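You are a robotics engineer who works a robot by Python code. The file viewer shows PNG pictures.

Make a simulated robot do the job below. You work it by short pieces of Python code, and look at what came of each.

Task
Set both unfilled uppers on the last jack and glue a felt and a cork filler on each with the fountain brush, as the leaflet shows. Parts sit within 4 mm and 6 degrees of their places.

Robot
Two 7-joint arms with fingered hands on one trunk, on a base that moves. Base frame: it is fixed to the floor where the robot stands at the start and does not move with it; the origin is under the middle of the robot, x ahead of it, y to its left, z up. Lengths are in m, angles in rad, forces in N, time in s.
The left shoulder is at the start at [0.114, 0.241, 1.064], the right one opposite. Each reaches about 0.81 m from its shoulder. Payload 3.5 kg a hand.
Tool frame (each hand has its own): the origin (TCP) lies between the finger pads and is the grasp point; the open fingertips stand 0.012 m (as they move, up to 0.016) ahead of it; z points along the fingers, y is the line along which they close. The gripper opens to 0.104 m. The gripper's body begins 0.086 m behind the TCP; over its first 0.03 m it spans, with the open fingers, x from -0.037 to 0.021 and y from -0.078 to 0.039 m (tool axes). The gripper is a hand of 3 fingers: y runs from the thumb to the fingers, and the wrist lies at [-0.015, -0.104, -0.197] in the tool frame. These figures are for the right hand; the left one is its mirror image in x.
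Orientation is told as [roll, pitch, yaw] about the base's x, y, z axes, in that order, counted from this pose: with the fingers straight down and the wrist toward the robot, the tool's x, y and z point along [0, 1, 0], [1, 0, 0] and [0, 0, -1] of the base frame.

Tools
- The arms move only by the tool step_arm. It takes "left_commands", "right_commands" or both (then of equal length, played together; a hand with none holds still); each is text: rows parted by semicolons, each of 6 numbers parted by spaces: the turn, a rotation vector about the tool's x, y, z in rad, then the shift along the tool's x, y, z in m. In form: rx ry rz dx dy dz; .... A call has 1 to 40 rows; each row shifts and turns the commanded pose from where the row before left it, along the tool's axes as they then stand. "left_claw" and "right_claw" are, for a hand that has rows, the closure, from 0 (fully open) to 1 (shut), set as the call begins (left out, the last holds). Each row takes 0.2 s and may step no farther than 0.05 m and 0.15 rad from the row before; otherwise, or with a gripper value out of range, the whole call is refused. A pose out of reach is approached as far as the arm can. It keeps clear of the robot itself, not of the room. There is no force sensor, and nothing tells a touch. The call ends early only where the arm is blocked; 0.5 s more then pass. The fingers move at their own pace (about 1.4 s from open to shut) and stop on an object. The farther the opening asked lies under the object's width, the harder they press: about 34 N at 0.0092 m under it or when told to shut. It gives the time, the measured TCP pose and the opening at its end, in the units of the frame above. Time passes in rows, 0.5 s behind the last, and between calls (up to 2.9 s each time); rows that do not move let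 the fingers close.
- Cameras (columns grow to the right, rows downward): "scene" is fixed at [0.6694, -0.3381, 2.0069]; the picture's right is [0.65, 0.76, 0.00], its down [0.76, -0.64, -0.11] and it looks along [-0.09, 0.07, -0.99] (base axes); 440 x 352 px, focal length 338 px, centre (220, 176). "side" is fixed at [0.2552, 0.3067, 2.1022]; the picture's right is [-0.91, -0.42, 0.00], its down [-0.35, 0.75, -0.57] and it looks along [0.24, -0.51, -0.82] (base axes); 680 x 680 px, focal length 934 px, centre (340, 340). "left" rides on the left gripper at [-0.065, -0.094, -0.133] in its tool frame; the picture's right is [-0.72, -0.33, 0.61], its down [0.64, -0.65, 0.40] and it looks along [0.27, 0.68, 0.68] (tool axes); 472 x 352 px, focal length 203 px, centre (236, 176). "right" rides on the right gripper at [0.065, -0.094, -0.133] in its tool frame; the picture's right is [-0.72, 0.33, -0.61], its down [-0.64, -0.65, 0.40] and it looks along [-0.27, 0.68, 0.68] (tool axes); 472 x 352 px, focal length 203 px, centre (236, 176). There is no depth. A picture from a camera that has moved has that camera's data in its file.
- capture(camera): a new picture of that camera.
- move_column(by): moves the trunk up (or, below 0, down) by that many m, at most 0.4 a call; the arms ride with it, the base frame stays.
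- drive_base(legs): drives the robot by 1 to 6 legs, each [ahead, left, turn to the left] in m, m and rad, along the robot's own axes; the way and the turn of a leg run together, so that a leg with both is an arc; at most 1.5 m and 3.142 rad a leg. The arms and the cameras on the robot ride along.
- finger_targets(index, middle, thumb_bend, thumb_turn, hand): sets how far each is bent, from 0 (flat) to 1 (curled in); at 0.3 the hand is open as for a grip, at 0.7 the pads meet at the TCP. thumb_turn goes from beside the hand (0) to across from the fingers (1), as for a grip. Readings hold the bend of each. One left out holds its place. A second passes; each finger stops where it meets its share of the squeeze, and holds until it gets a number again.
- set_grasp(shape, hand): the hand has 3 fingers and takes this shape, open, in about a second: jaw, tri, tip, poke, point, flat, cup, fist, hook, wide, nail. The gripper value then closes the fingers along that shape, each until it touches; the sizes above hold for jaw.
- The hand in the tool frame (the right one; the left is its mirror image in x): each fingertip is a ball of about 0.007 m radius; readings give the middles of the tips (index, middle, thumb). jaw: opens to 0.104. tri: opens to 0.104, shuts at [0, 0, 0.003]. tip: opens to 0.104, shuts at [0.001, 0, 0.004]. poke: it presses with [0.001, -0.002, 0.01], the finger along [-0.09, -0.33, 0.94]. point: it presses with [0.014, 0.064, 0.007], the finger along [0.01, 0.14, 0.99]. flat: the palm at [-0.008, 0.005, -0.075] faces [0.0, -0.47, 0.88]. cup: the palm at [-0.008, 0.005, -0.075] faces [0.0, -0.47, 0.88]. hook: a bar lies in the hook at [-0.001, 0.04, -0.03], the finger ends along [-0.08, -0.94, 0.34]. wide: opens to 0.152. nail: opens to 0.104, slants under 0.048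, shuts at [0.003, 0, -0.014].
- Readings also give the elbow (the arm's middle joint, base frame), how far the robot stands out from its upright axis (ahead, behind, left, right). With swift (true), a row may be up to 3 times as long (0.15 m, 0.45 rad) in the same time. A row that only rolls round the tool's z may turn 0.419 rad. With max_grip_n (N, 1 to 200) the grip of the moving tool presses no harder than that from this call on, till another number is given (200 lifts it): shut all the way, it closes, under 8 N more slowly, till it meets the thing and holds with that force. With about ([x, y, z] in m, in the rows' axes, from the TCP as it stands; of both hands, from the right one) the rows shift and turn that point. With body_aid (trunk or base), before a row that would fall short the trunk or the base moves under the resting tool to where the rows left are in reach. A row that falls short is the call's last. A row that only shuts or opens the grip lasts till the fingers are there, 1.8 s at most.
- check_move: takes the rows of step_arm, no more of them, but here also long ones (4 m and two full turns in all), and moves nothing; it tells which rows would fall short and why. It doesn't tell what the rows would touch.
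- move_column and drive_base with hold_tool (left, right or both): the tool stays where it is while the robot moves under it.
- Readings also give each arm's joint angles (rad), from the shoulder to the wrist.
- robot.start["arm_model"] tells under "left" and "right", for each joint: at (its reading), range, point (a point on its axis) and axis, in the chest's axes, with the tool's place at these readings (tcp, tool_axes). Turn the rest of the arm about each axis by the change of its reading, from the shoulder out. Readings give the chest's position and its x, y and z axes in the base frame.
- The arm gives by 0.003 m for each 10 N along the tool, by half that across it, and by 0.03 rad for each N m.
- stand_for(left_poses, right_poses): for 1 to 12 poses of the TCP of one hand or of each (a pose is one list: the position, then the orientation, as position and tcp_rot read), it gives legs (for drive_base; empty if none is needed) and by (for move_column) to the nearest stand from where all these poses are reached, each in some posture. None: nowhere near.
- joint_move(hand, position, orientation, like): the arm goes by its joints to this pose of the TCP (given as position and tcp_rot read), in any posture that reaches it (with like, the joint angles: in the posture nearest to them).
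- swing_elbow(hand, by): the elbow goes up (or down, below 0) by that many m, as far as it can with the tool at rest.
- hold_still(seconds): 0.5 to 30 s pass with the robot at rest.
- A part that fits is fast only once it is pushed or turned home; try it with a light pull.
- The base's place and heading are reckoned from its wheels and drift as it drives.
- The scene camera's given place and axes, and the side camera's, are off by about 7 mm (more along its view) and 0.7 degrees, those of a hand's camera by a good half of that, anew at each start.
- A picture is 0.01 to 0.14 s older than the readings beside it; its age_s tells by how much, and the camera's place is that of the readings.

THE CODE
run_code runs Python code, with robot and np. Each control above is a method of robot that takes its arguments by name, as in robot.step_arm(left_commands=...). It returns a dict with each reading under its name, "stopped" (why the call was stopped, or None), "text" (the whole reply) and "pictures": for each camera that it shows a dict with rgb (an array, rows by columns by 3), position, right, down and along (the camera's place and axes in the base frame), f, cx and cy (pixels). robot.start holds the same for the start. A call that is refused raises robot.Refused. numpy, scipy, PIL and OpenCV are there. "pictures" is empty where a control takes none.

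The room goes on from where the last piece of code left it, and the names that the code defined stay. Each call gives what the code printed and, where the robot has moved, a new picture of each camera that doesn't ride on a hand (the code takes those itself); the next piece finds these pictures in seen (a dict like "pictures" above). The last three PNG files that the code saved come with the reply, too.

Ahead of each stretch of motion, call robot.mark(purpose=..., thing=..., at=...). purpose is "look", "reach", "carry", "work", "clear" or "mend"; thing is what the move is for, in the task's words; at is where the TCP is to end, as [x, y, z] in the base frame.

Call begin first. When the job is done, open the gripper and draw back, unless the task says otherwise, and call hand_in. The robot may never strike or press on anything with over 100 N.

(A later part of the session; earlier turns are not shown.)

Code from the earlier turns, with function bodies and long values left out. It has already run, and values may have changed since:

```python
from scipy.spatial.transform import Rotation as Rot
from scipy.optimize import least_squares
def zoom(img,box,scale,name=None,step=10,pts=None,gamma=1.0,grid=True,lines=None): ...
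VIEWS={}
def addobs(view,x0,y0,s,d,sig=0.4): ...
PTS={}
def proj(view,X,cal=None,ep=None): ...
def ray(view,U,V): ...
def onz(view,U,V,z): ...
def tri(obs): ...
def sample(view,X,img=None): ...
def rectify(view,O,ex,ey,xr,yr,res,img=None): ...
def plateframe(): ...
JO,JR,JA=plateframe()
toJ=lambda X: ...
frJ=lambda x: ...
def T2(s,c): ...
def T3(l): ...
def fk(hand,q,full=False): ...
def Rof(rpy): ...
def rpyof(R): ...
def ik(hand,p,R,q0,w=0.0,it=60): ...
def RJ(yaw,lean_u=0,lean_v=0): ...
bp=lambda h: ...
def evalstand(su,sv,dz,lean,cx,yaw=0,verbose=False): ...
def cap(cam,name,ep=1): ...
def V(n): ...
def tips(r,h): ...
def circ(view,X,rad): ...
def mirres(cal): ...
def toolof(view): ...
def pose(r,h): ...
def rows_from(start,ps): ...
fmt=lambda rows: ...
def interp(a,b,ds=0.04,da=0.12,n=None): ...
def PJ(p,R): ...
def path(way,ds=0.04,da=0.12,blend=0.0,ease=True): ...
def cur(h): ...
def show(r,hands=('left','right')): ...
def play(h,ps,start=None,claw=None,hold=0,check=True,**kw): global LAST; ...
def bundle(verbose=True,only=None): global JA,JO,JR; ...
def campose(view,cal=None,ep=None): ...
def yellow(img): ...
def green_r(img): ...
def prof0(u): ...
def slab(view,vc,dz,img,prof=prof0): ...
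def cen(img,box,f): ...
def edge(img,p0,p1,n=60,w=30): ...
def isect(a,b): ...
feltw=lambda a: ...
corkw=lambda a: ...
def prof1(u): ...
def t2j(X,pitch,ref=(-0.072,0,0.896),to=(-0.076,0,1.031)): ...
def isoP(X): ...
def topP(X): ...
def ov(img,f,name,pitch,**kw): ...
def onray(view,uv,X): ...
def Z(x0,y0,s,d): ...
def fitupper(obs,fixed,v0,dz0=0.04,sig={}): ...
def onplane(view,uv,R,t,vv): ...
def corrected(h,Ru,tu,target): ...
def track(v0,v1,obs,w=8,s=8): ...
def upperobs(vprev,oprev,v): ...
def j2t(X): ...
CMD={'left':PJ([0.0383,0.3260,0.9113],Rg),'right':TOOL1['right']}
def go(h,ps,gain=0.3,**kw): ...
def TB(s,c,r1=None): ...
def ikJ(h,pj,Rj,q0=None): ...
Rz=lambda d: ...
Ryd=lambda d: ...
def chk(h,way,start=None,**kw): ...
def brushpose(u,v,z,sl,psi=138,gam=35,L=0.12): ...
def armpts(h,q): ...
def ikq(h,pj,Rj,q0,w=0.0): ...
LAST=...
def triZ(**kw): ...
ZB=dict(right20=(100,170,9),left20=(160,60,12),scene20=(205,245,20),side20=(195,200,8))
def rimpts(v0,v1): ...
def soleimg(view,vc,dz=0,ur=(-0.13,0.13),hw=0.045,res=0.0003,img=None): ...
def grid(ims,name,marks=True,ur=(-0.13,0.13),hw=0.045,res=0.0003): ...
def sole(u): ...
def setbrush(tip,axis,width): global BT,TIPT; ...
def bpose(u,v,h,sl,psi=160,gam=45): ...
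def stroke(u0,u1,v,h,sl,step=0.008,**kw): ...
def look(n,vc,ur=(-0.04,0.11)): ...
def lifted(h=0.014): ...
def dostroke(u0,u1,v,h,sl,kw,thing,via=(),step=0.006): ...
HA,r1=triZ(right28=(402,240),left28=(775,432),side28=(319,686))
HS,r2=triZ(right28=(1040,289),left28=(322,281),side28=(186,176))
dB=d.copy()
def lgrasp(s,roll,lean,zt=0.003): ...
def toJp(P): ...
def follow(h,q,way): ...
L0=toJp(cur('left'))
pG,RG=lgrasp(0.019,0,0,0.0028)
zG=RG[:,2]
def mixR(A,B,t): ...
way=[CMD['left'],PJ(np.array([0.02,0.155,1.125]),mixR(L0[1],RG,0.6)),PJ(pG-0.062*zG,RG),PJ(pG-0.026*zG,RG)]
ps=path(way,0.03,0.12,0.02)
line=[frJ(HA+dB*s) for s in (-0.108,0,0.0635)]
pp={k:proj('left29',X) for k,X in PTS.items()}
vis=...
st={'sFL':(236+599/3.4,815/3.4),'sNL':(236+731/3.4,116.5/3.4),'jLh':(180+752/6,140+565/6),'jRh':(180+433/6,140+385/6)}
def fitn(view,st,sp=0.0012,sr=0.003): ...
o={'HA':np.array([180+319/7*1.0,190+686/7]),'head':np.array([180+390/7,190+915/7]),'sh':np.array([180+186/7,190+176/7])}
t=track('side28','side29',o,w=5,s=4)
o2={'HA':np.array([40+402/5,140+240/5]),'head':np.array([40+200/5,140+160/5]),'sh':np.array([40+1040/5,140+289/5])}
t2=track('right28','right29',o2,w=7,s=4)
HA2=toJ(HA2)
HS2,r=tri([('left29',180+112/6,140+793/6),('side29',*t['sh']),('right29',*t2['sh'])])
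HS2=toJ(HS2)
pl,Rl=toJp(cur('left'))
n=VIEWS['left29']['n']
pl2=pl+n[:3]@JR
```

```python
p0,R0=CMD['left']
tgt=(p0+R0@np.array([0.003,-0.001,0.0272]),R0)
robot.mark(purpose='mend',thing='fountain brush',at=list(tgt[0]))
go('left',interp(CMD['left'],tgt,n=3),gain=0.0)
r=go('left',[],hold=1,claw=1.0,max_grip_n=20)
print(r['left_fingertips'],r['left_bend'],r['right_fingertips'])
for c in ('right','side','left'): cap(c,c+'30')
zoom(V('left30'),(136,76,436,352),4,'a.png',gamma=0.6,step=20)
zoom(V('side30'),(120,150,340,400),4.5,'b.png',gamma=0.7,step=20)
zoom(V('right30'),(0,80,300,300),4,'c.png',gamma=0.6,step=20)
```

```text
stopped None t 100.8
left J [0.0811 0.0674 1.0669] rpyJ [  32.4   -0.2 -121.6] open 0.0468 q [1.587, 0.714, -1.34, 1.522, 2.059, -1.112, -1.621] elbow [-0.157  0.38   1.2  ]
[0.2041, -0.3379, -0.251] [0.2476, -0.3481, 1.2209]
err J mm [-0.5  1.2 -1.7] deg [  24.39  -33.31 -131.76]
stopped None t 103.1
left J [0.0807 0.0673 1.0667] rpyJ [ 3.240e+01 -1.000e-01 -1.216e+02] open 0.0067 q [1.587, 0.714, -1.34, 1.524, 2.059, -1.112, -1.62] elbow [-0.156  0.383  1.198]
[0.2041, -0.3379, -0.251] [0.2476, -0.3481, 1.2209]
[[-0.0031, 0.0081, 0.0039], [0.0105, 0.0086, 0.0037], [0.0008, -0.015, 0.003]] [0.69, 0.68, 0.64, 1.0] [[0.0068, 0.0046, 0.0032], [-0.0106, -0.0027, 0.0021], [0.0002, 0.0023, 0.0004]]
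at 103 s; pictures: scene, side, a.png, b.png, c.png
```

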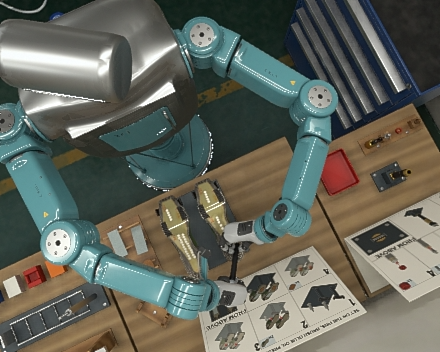

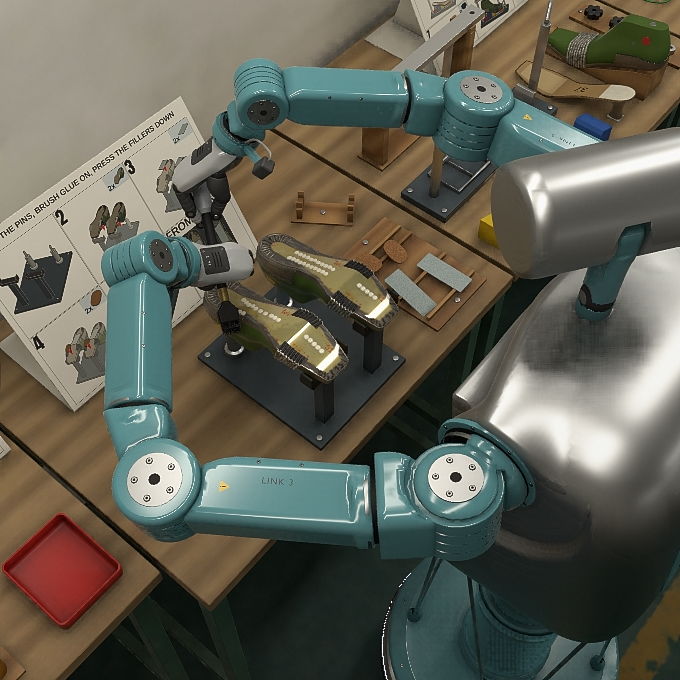

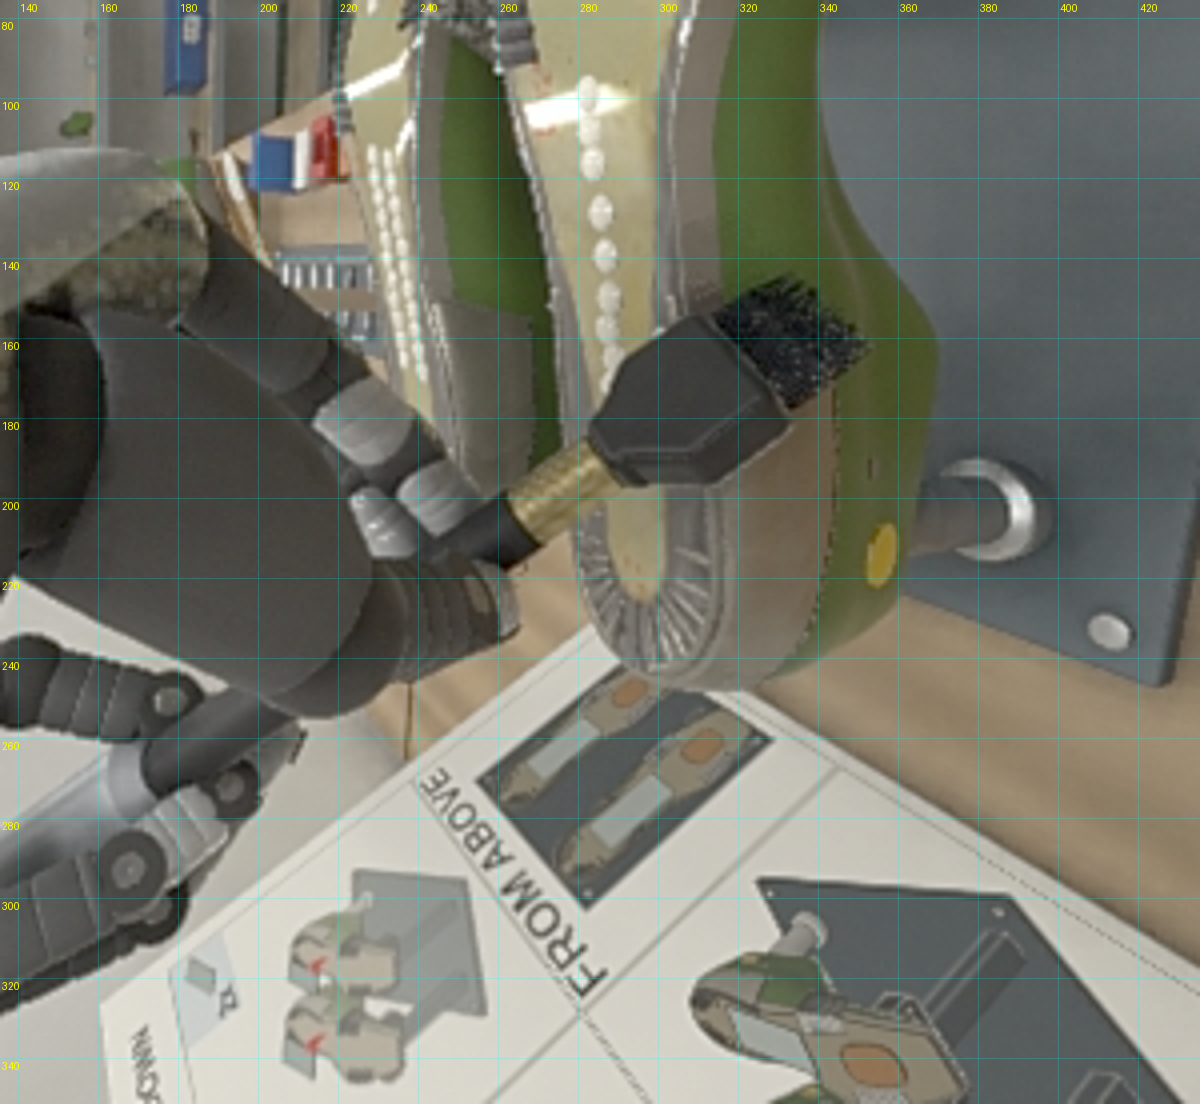

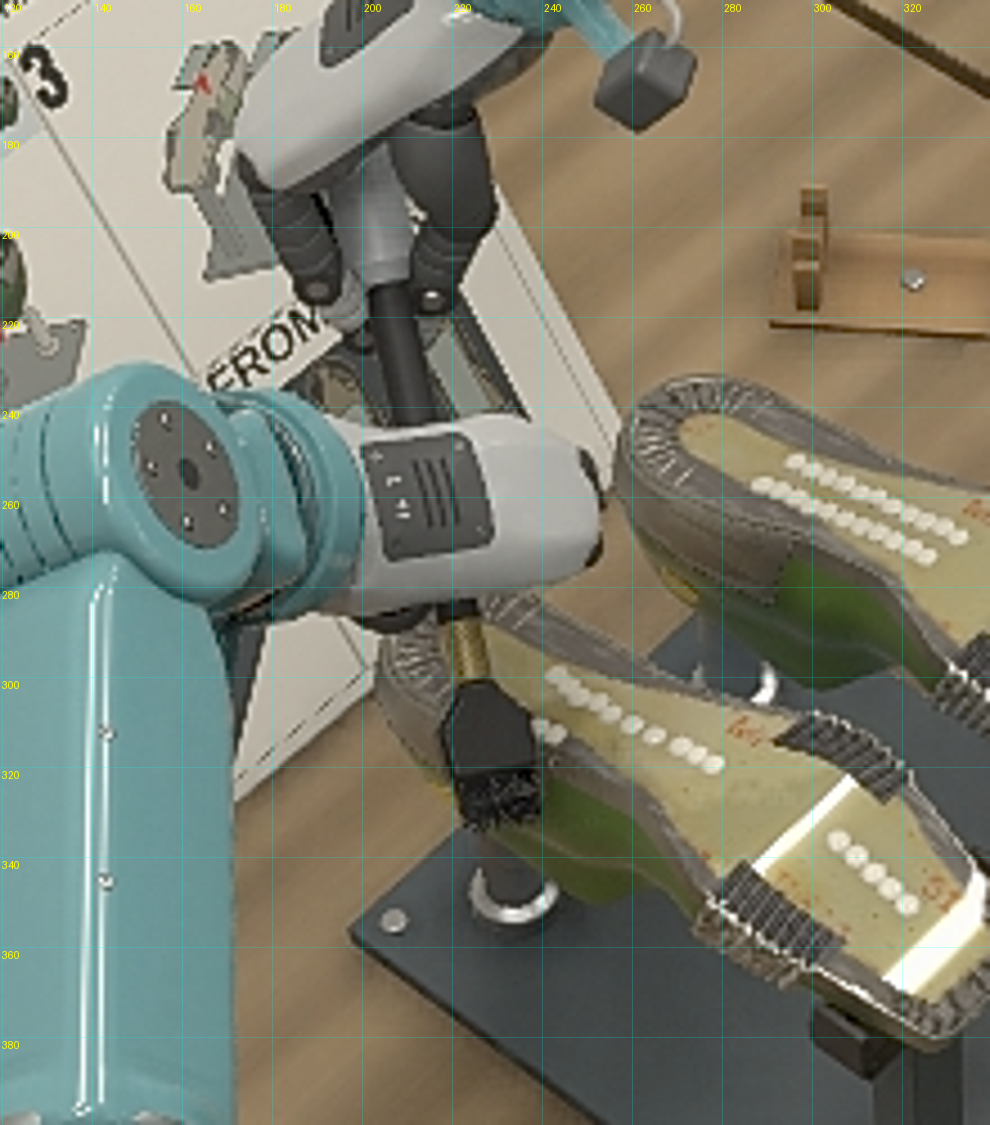

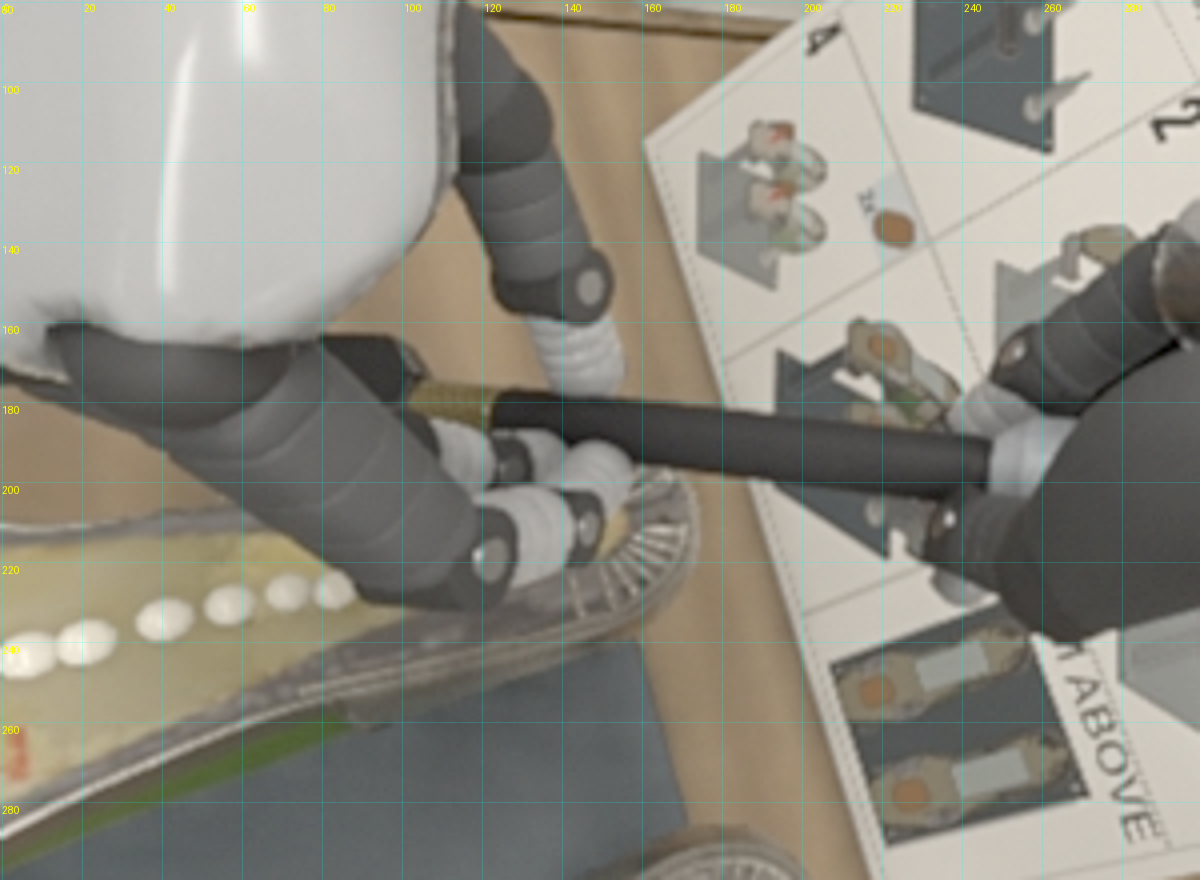

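```python
R0=np.array([[0,1,0],[1,0,0],[0,0,-1.]]).T
import types
used=set()
def names(co):
    s=set(co.co_names)
    for c in co.co_consts:
        if isinstance(c,types.CodeType): s|=names(c)
    return s
G=globals()
for k,f in list(G.items()):
    if isinstance(f,types.FunctionType) and f.__globals__ is G: used|=names(f.__code__)
print(sorted(k for k in used if k in G and not isinstance(G[k],(types.FunctionType,types.ModuleType,type))))
print(np.degrees(Rot.from_matrix(cur('left')[1]@CMD['left'][1].T).as_rotvec()))
ZB['left30']=(160,130,6); zoom(V('left30'),(160,130,360,290),6,'a.png',gamma=0.6)
ZB['side30']=(180,190,7); zoom(V('side30'),(180,190,290,345),7,'b.png',gamma=0.6)
ZB['right30']=(60,140,6); zoom(V('right30'),(60,140,260,240),6,'c.png',gamma=0.6)
```

```text
['AM', 'At', 'BT', 'CAL', 'CAMS', 'CMD', 'Cc', 'EXTRA', 'FN', 'FT', 'HA', 'HOLE', 'JA', 'JO', 'JR', 'KNOWN', 'LAST', 'LEVEL', 'MIR', 'MOD', 'MT', 'OBS', 'PIV', 'PTS', 'R0', 'RIM', 'RJ_', 'Rgb', 'Ry', 'TIPT', 'TOOL1', 'VIEWS', 'ZB', '_pj', '_z', 'c0', 'cc', 'dB', 'line', 'poses', 'r_', 'robot', 'seeds', 'src_sig', 'us', 'vs_']
[-0.0048907   0.00325332  0.07434942]
at 103 s; pictures: a.png, b.png, c.png
```

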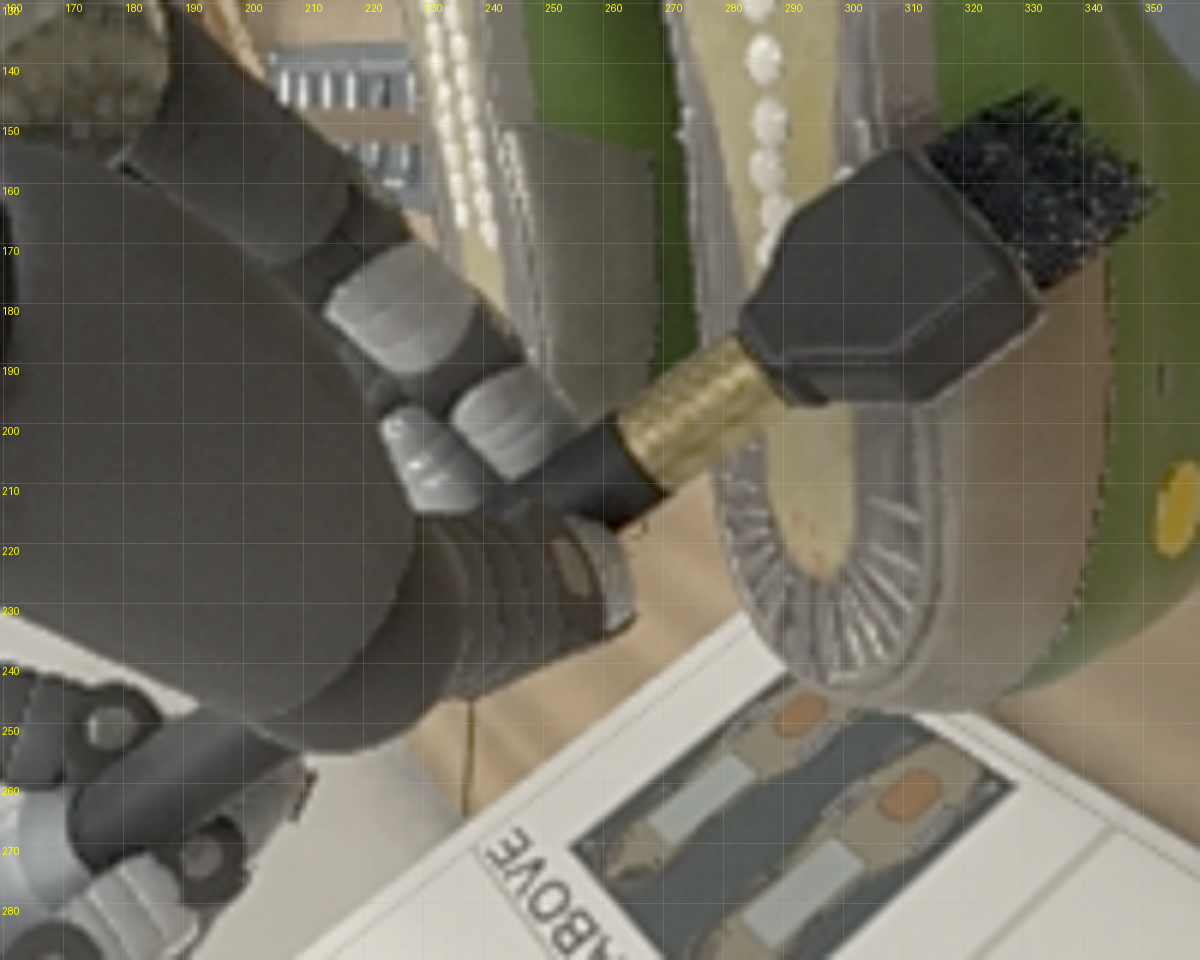

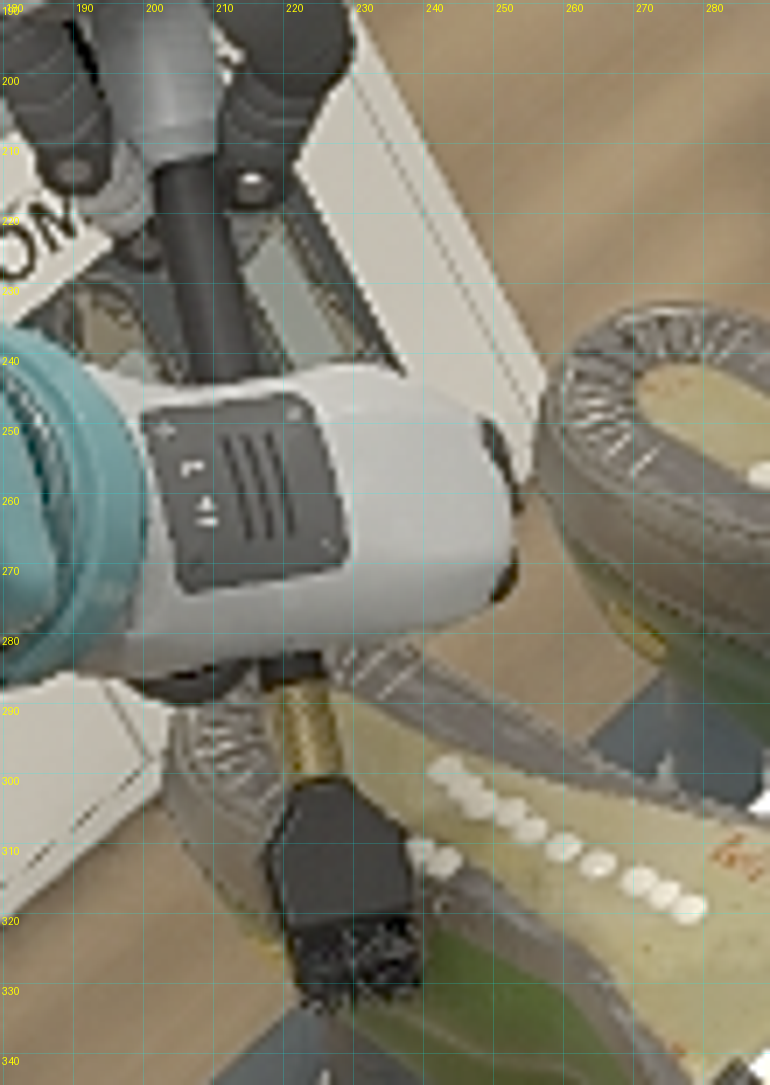

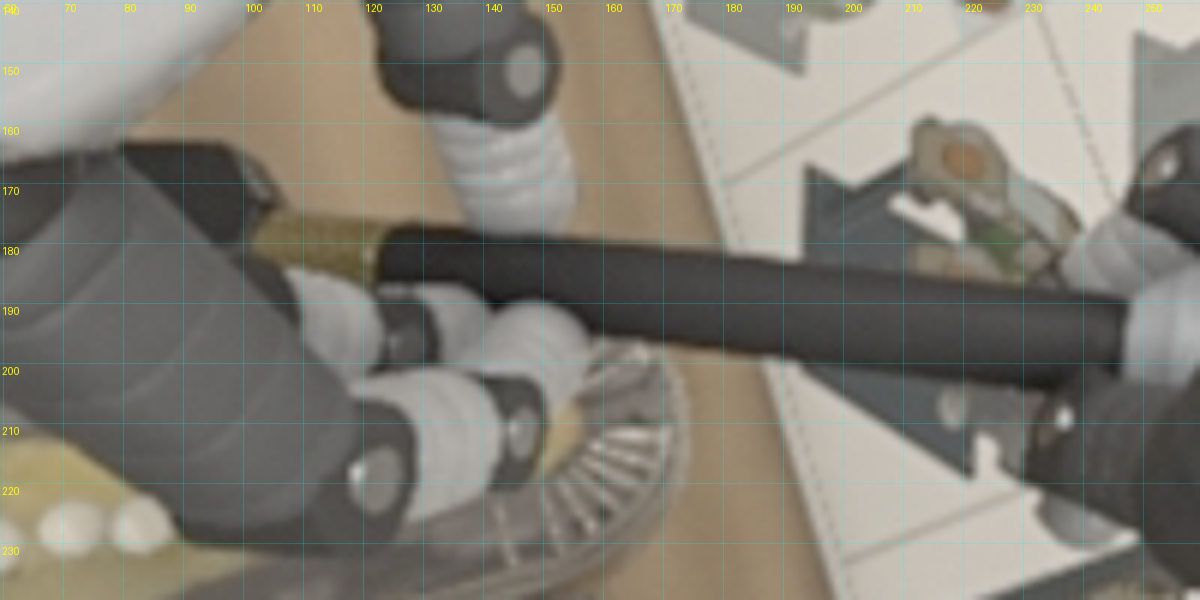

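```python
def intool(view,U,Vv,ax,val):
    p,dd=ray(view,U,Vv); tp,tR=toolof(view)
    if 'n' in VIEWS[view]: 
        nn=VIEWS[view]['n']; tp=tp+nn[:3]
    p=(p-tp)@tR; dd=dd@tR; return p+dd*(val-p[ax])/dd[ax]
def Z(view,X,Y): return (ZB[view][0]+X/ZB[view][2],ZB[view][1]+Y/ZB[view][2])
pl,Rl=toJp(cur('left'))
for nm,kw in dict(HA=dict(left30=(641,455),side30=(298,686),right30=(386,268)),HS=dict(left30=(104,828),side30=(183,172),right30=(1130,345)),HT=dict(left30=(1098,143),side30=(362,998)),C1=dict(left30=(997,268),side30=(287,922)),C2=dict(left30=(905,150),side30=(415,908))).items():
    X,r=triZ(**kw); print(nm,X.round(4),((X-pl)@Rl).round(4),r)
print(intool('left30',*Z('left30',641,455),1,-0.0036),intool('left30',*Z('left30',104,828),1,0.0),intool('left30',*Z('left30',1098,143),1,-0.006))
ft=[frJ(pl+Rl@np.array(f)) for f in LAST['left_fingertips']]
zoom(V('right30'),(100,140,200,220),10,'a.png',gamma=0.6,pts=proj('right30',ft)-0.5)
zoom(V('left30'),(200,170,300,250),10,'b.png',gamma=0.6,pts=proj('left30',ft)-0.5)
```

```text
HA [0.0735 0.0754 1.0551] [-0.0149 -0.0031  0.0043] [ 0.52 -1.3   0.34 -0.6   1.11 -0.79]
HS [0.1465 0.0244 1.1157] [0.0926 0.0021 0.0007] [ 0.44  0.1   0.27 -1.63 -0.63 -0.31]
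HT [0.0299 0.1084 1.0181] [-0.0807 -0.0084  0.0063] [-0.28  0.1  -0.1   0.67]
C1 [0.044  0.1125 1.0369] [-0.0624 -0.0193 -0.0043] [-0.18  0.1   0.02  0.46]
C2 [0.0322 0.0889 1.0282] [-0.0651  0.007   0.0043] [ 0.01 -0.01 -0.   -0.02]
[-0.01410086 -0.0036      0.00743481] [0.0897176  0.         0.00018242] [-0.08207016 -0.006       0.01311267]
at 103 s; pictures: a.png, b.png
```

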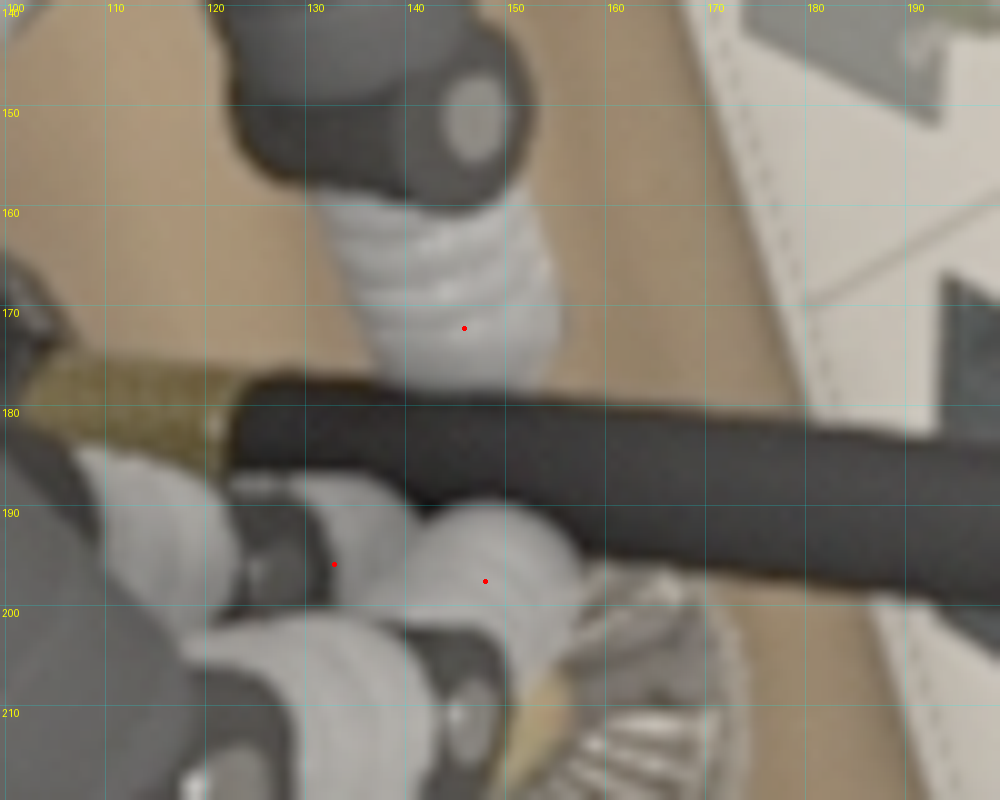

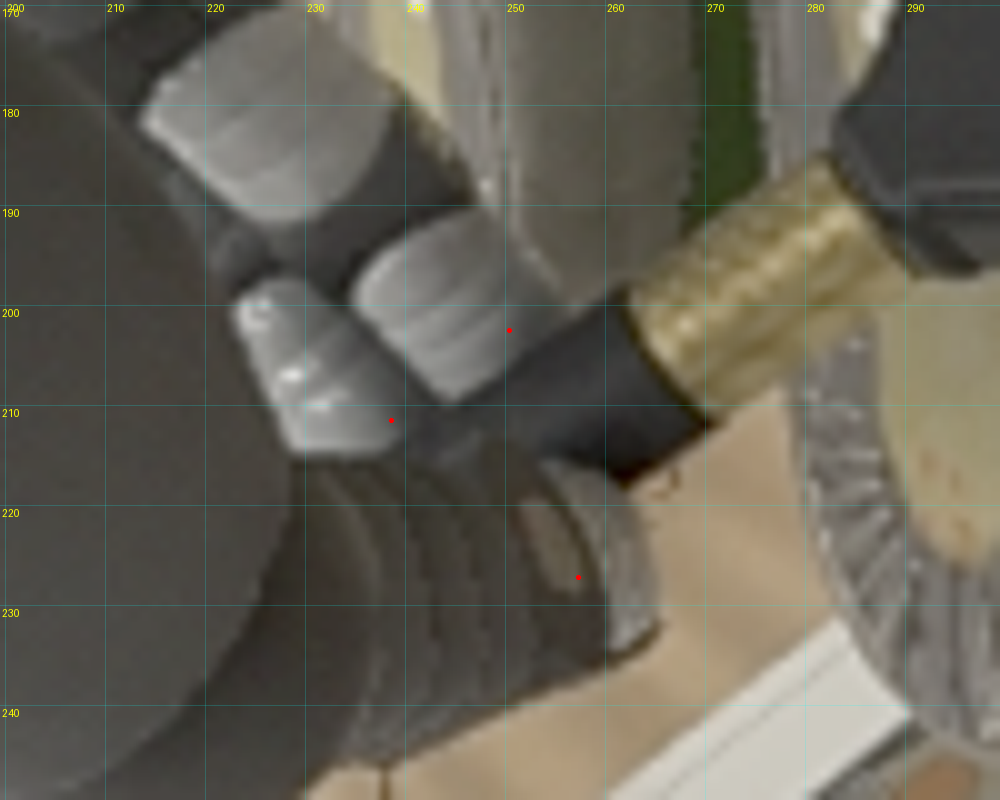

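```python
setbrush([-0.0807,-0.0075,0.0075],[-0.998,-0.045,0.045],[0,0.97,0.24])
if BT[2,2]>0: setbrush([-0.0807,-0.0075,0.0075],[-0.998,-0.045,0.045],[0,-0.97,-0.24])
print(BT.round(2))
def go2(pl_,pr_,cl=None,cr=None,gain=0.0,dry=False,**kw):
    global LAST
    n=max(len(pl_),len(pr_))
    pl_=list(pl_)+[pl_[-1] if pl_ else CMD['left']]*(n-len(pl_)); pr_=list(pr_)+[pr_[-1] if pr_ else CMD['right']]*(n-len(pr_))
    a=dict(left_commands=fmt(rows_from(CMD['left'],pl_)),right_commands=fmt(rows_from(CMD['right'],pr_)))
    c=robot.check_move(**a)
    if dry: print(n,c['text'][:600]); return
    if not c['text'].startswith('every row'): print(c['text']); raise RuntimeError('not in reach')
    if cl is not None: a['left_claw']=cl
    if cr is not None: a['right_claw']=cr
    LAST=robot.step_arm(**a,**kw); show(LAST,('left','right'))
    for h,t in(('left',pl_[-1]),('right',pr_[-1])):
        p,R=cur(h); print(h,'err J mm',np.round((p-t[0])@JR*1000,1),'deg',np.round(np.degrees(Rot.from_matrix(R@t[1].T).as_rotvec()@JR),2))
        CMD[h]=(t[0]+gain*(p-t[0]),t[1])
    return LAST
pr,Rr=toJp(CMD['right']); print(pr,toJp(cur('right'))[0])
RW=RJ(62,20,0); pW=np.array([0.085,-0.205,1.17])
wayR=[CMD['right'],PJ(pr+[-0.004,-0.008,0.06],Rr),PJ(pr+[-0.005,-0.045,0.105],mixR(Rr,RW,0.2)),PJ(np.array([0.11,-0.12,1.195]),mixR(Rr,RW,0.6)),PJ(pW,RW)]
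psR=[CMD['right']]+path(wayR,0.028,0.1,0.02)
KL=dict(psi=172,gam=42)
pl,Rl=toJp(CMD['left'])
wayL=[CMD['left'],PJ(pl+[0,0.002,0.022],Rl),bpose(-0.007,0.0655,0.022,12.5,**KL)]
psL=[CMD['left']]*8+path(wayL,0.022,0.09,0.012)
print(len(psR),len(psL))
go2(psL,psR,dry=True)
for h,P,q in(('left',psL,LAST['left_joint angles']),('right',psR,LAST['right_joint angles'])):
    print(h,follow(h,np.array(q),[toJp(x) for x in (P[0],P[len(P)//2],P[-1])]))
# bottle end and brush tip along the way, in J and in the right tool frame
for k in range(max(len(psL),len(psR))):
    a=psL[min(k,len(psL)-1)]; b=psR[min(k,len(psR)-1)]
    tip=a[0]+a[1]@TIPT; end=tip-a[1]@BT[:,0]*0.238; sh=tip-a[1]@BT[:,0]*0.171
    print(k,toJ(tip).round(3),((sh-b[0])@b[1]).round(3),((end-b[0])@b[1]).round(3))
```

```text
[[-1.   -0.03 -0.05]
 [-0.04  0.97  0.24]
 [ 0.04  0.24 -0.97]]
[0.14269099 0.01591843 1.09027377] [0.14394668 0.01749904 1.092     ]
13 15
15 every row is in reach
left fingertips at the last pose, as now bent (base frame): [[0.72, -0.384, 1.109], [0.73, -0.389, 1.118], [0.734, -0.366, 1.106]]
right fingertips at the last pose, as now bent (base frame): [[0.694, -0.63, 1.167], [0.701, -0.648, 1.172], [0.696, -0.637, 1.172]]
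left [(array([ 1.47,  0.68, -1.16,  1.51,  1.94, -1.2 , -1.58]), np.float64(0.0), np.float64(0.8)), (array([ 1.14,  0.79, -0.77,  1.92,  1.65, -0.99, -1.1 ]), np.float64(0.0), np.float64(0.59))]
right [(array([ 1.88,  0.28, -1.27,  1.18,  1.52, -1.32,  0.1 ]), np.float64(0.0), np.float64(0.68)), (array([ 1.66,  0.88, -1.13,  1.8 ,  1.52, -1.14, -0.25]), np.float64(0.0), np.float64(0.71))]
0 [0.031 0.106 1.019] [ 0.009  0.006 -0.027] [-0.04   0.016 -0.072]
1 [0.031 0.106 1.019] [ 0.008  0.009 -0.014] [-0.04   0.02  -0.058]
2 [0.031 0.106 1.019] [0.007 0.016 0.013] [-0.042  0.026 -0.032]
3 [0.031 0.106 1.019] [0.01  0.025 0.039] [-0.039  0.035 -0.006]
4 [0.031 0.106 1.019] [0.022 0.038 0.06 ] [-0.029  0.048  0.018]
5 [0.031 0.106 1.019] [0.036 0.054 0.076] [-0.017  0.063  0.037]
6 [0.031 0.106 1.019] [0.049 0.078 0.077] [-0.006  0.086  0.04 ]
7 [0.031 0.106 1.019] [0.06  0.103 0.077] [0.003 0.109 0.043]
8 [0.031 0.107 1.029] [0.068 0.13  0.069] [0.009 0.135 0.037]
9 [0.026 0.104 1.042] [0.074 0.159 0.05 ] [0.014 0.165 0.021]
10 [0.018 0.096 1.044] [0.079 0.189 0.039] [0.019 0.198 0.012]
11 [0.011 0.087 1.047] [0.081 0.22  0.031] [0.021 0.233 0.006]
12 [0.003 0.079 1.049] [0.084 0.238 0.024] [ 0.024  0.255 -0.001]
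13 [-0.004  0.07   1.053] [0.089 0.24  0.017] [ 0.031  0.262 -0.008]
14 [-0.007  0.065  1.054] [0.092 0.242 0.013] [ 0.035  0.266 -0.012]
at 103 s; pictures: scene, side
```

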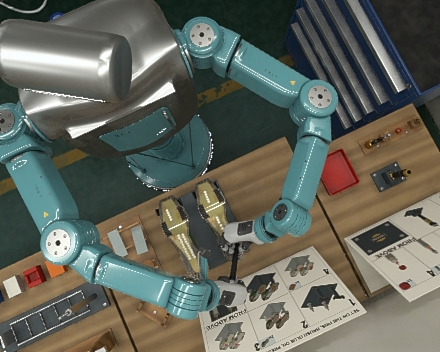

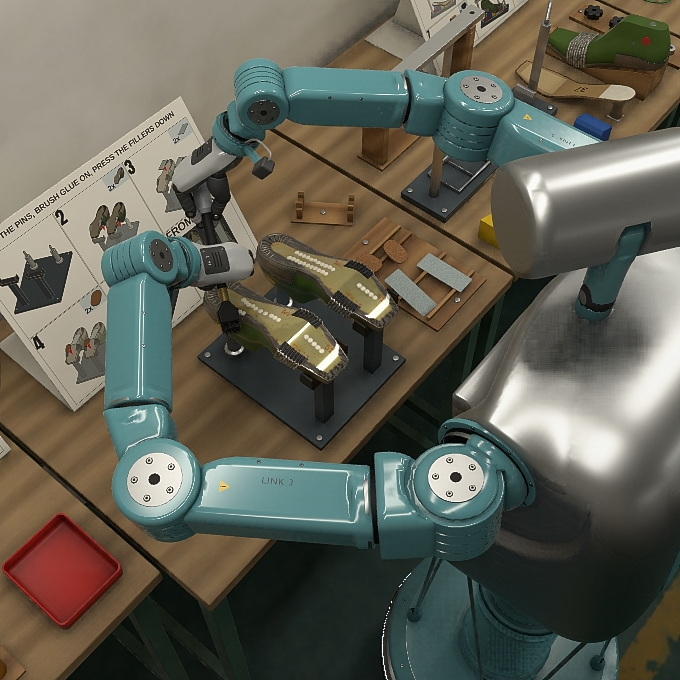

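```python
wayR=[CMD['right'],PJ(pr+[-0.002,0.002,0.06],Rr),PJ(pr+[-0.006,-0.018,0.11],mixR(Rr,RW,0.12)),PJ(np.array([0.11,-0.11,1.20]),mixR(Rr,RW,0.6)),PJ(pW,RW)]
psR=[CMD['right']]+path(wayR,0.028,0.1,0.02)
for k in range(8):
    a=CMD['left']; b=psR[k]
    tip=a[0]+a[1]@TIPT; end=tip-a[1]@BT[:,0]*0.238; sh=tip-a[1]@BT[:,0]*0.171
    print(k,((sh-b[0])@b[1]).round(3),((end-b[0])@b[1]).round(3))
robot.mark(purpose='mend',thing='fountain brush',at=list(psL[-1][0]))
r=go2(psL,psR,cr=0.1)
print(r['left_fingertips'],r['left_opening'])
for c in ('right','side','left'): cap(c,c+'31')
ZB['left31']=(160,130,6); zoom(V('left31'),(160,130,360,290),6,'a.png',gamma=0.6)
zoom(V('side31'),(150,170,400,400),4.5,'b.png',gamma=0.7,step=20)
zoom(V('right31'),(0,0,472,352),2.4,'c.png',gamma=0.7,step=50)
```

```text
0 [ 0.009  0.006 -0.027] [-0.04   0.016 -0.072]
1 [ 0.007  0.007 -0.014] [-0.042  0.018 -0.059]
2 [0.003 0.011 0.013] [-0.046  0.021 -0.032]
3 [0.001 0.016 0.039] [-0.048  0.026 -0.005]
4 [0.006 0.026 0.064] [-0.044  0.036  0.021]
5 [0.017 0.04  0.082] [-0.035  0.049  0.04 ]
6 [0.033 0.061 0.082] [-0.021  0.069  0.043]
7 [0.046 0.083 0.082] [-0.01   0.091  0.047]
stopped None t 108.1
left J [0.0485 0.0574 1.1095] rpyJ [  40.2  -14.2 -105.5] open 0.0049 q [1.559, 0.951, -1.332, 1.934, 1.93, -0.663, -1.199] elbow [-0.207  0.434  1.199]
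right J [ 0.0857 -0.2033  1.1725] rpyJ [-17.7  -9.5  63.8] open 0.0944 q [1.77, 0.901, -1.258, 1.796, 1.588, -1.073, -0.253] elbow [-0.193 -0.496  1.245]
[0.2041, -0.3379, -0.251] [0.2478, -0.348, 1.2207]
left err J mm [-1.   0.8 -2.6] deg [-0.43  0.01 -0.19]
right err J mm [0.7 1.7 2.5] deg [0.24 0.   0.33]
[[-0.0042, 0.007, 0.0038], [0.0118, 0.0081, 0.0039], [0.0013, -0.0158, 0.0028]] 0.0049
at 108 s; pictures: scene, side, a.png, b.png, c.png
```

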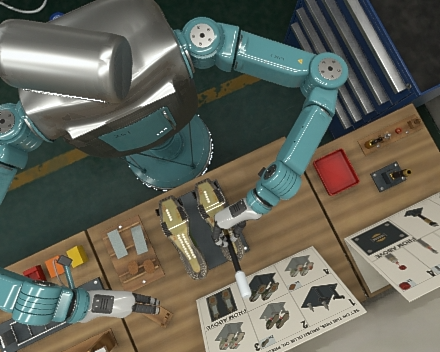

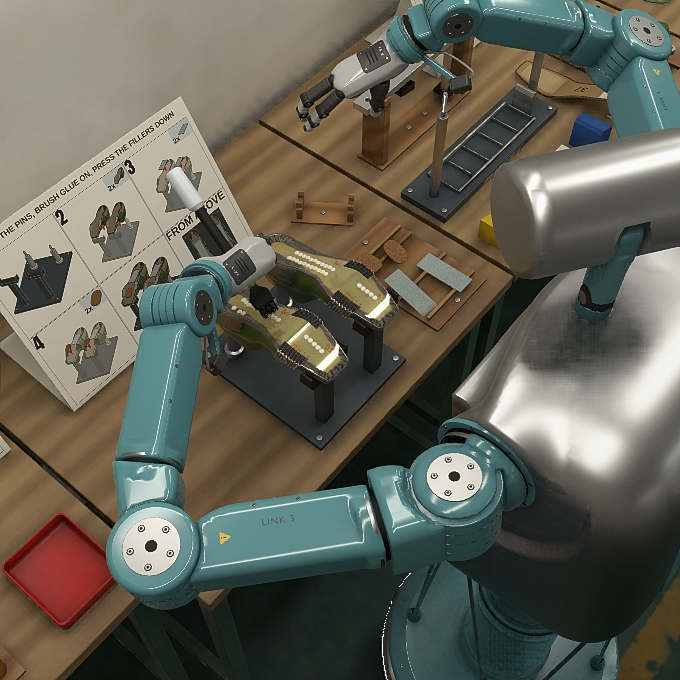

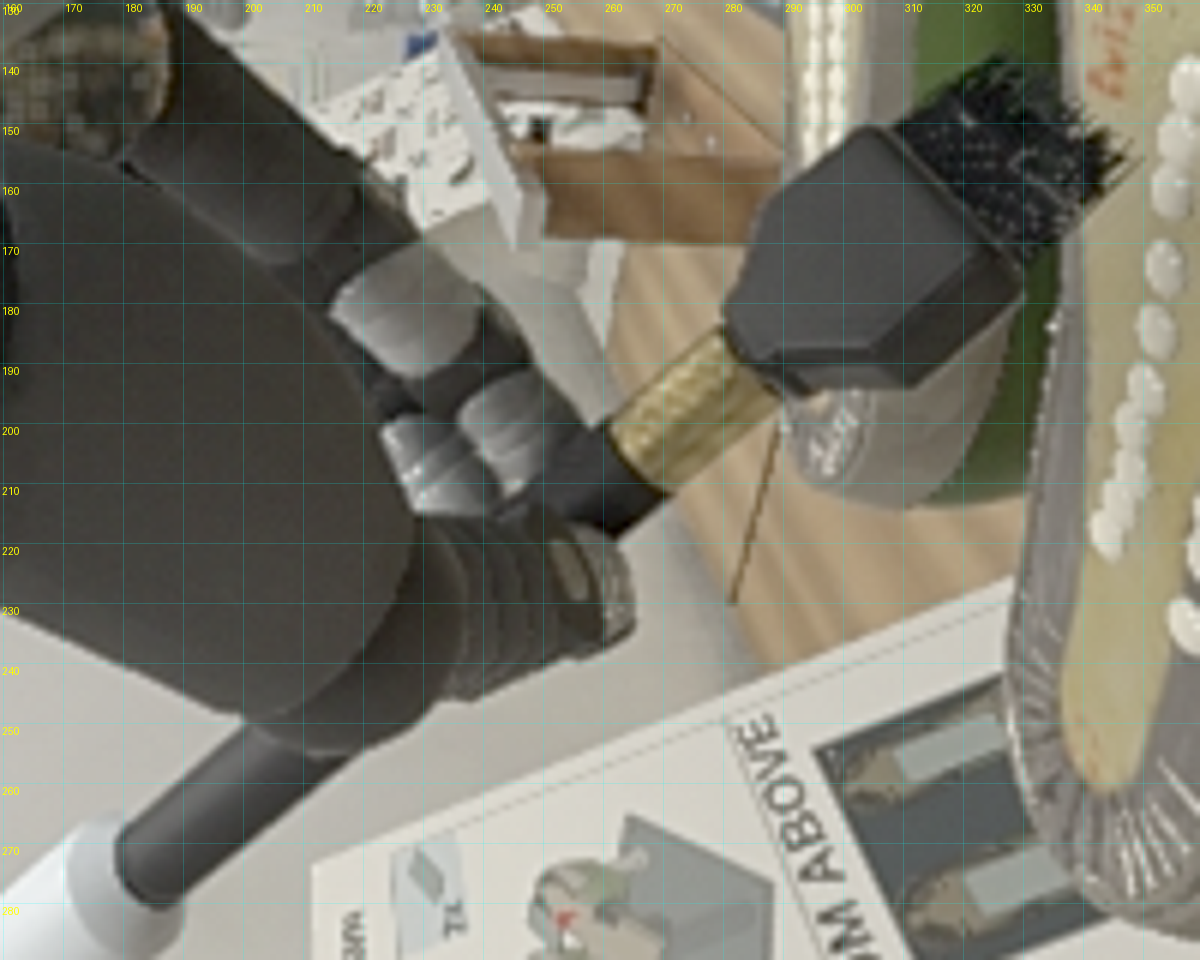

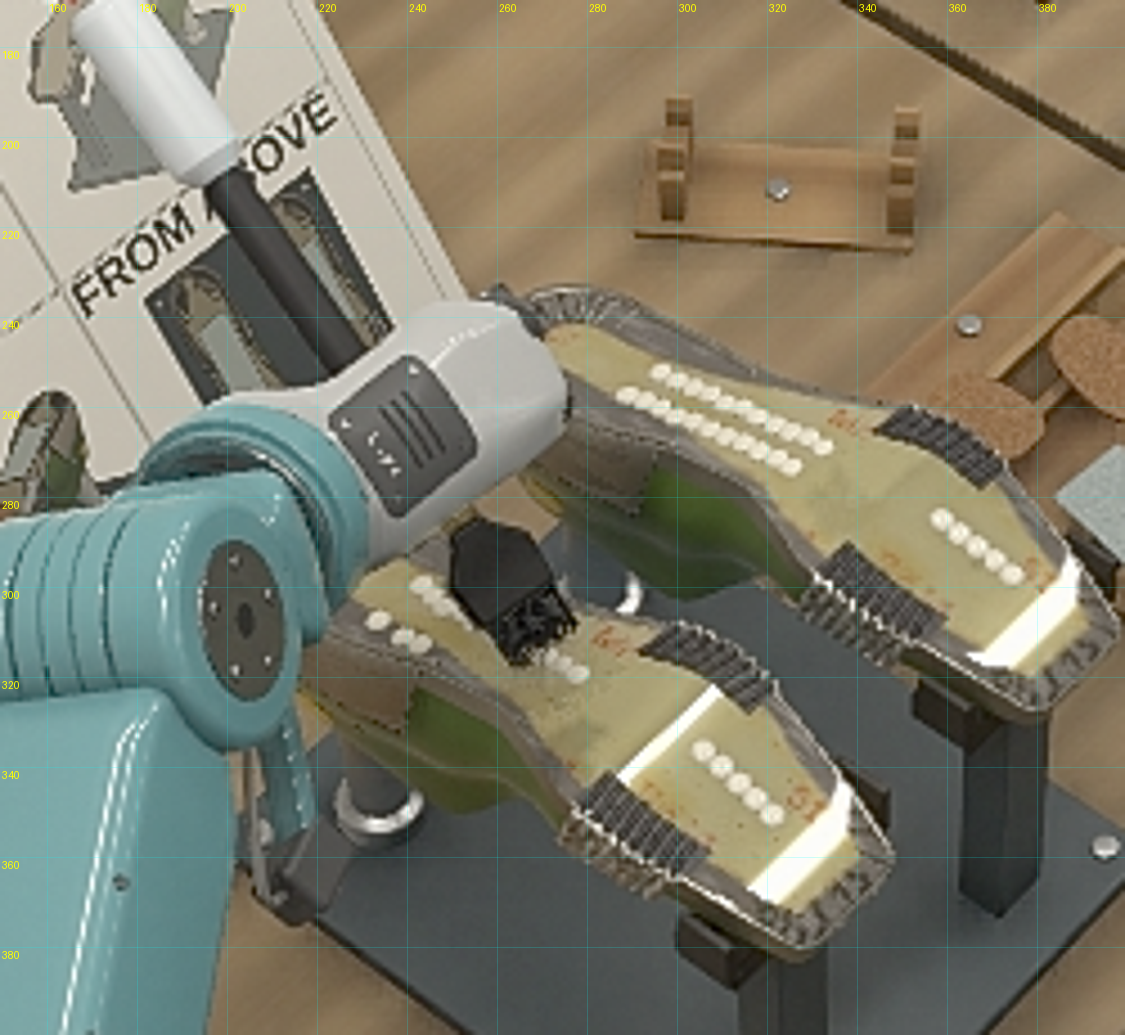

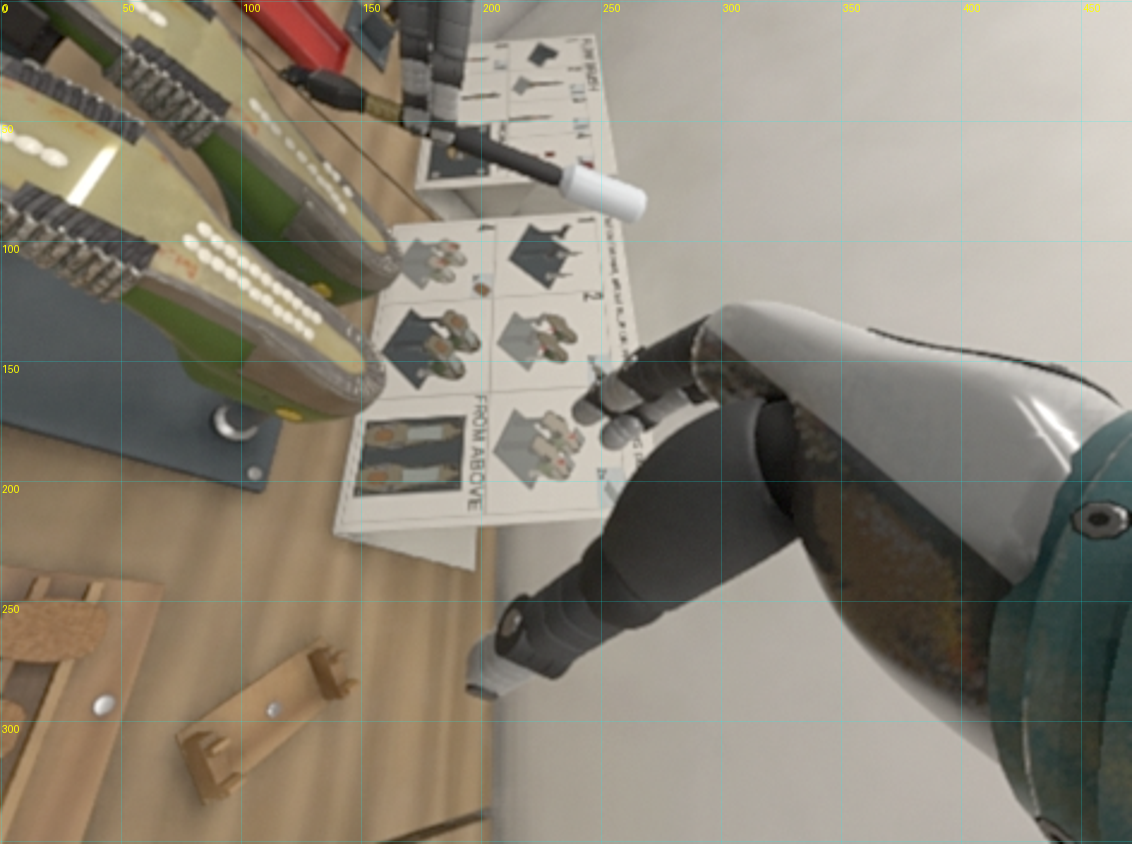

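```python
ZB['side31']=(150,155,6); zoom(V('side31'),(150,155,300,330),6,'a.png',gamma=0.7)
ZB['right31']=(105,10,7); zoom(V('right31'),(105,10,280,105),7,'b.png',gamma=0.6)
ZB['scene31']=(205,190,9); cap('scene','scene31'); zoom(V('scene31'),(205,190,275,305),9,'c.png',gamma=0.7)
```

```text
at 108 s; pictures: a.png, b.png, c.png
```

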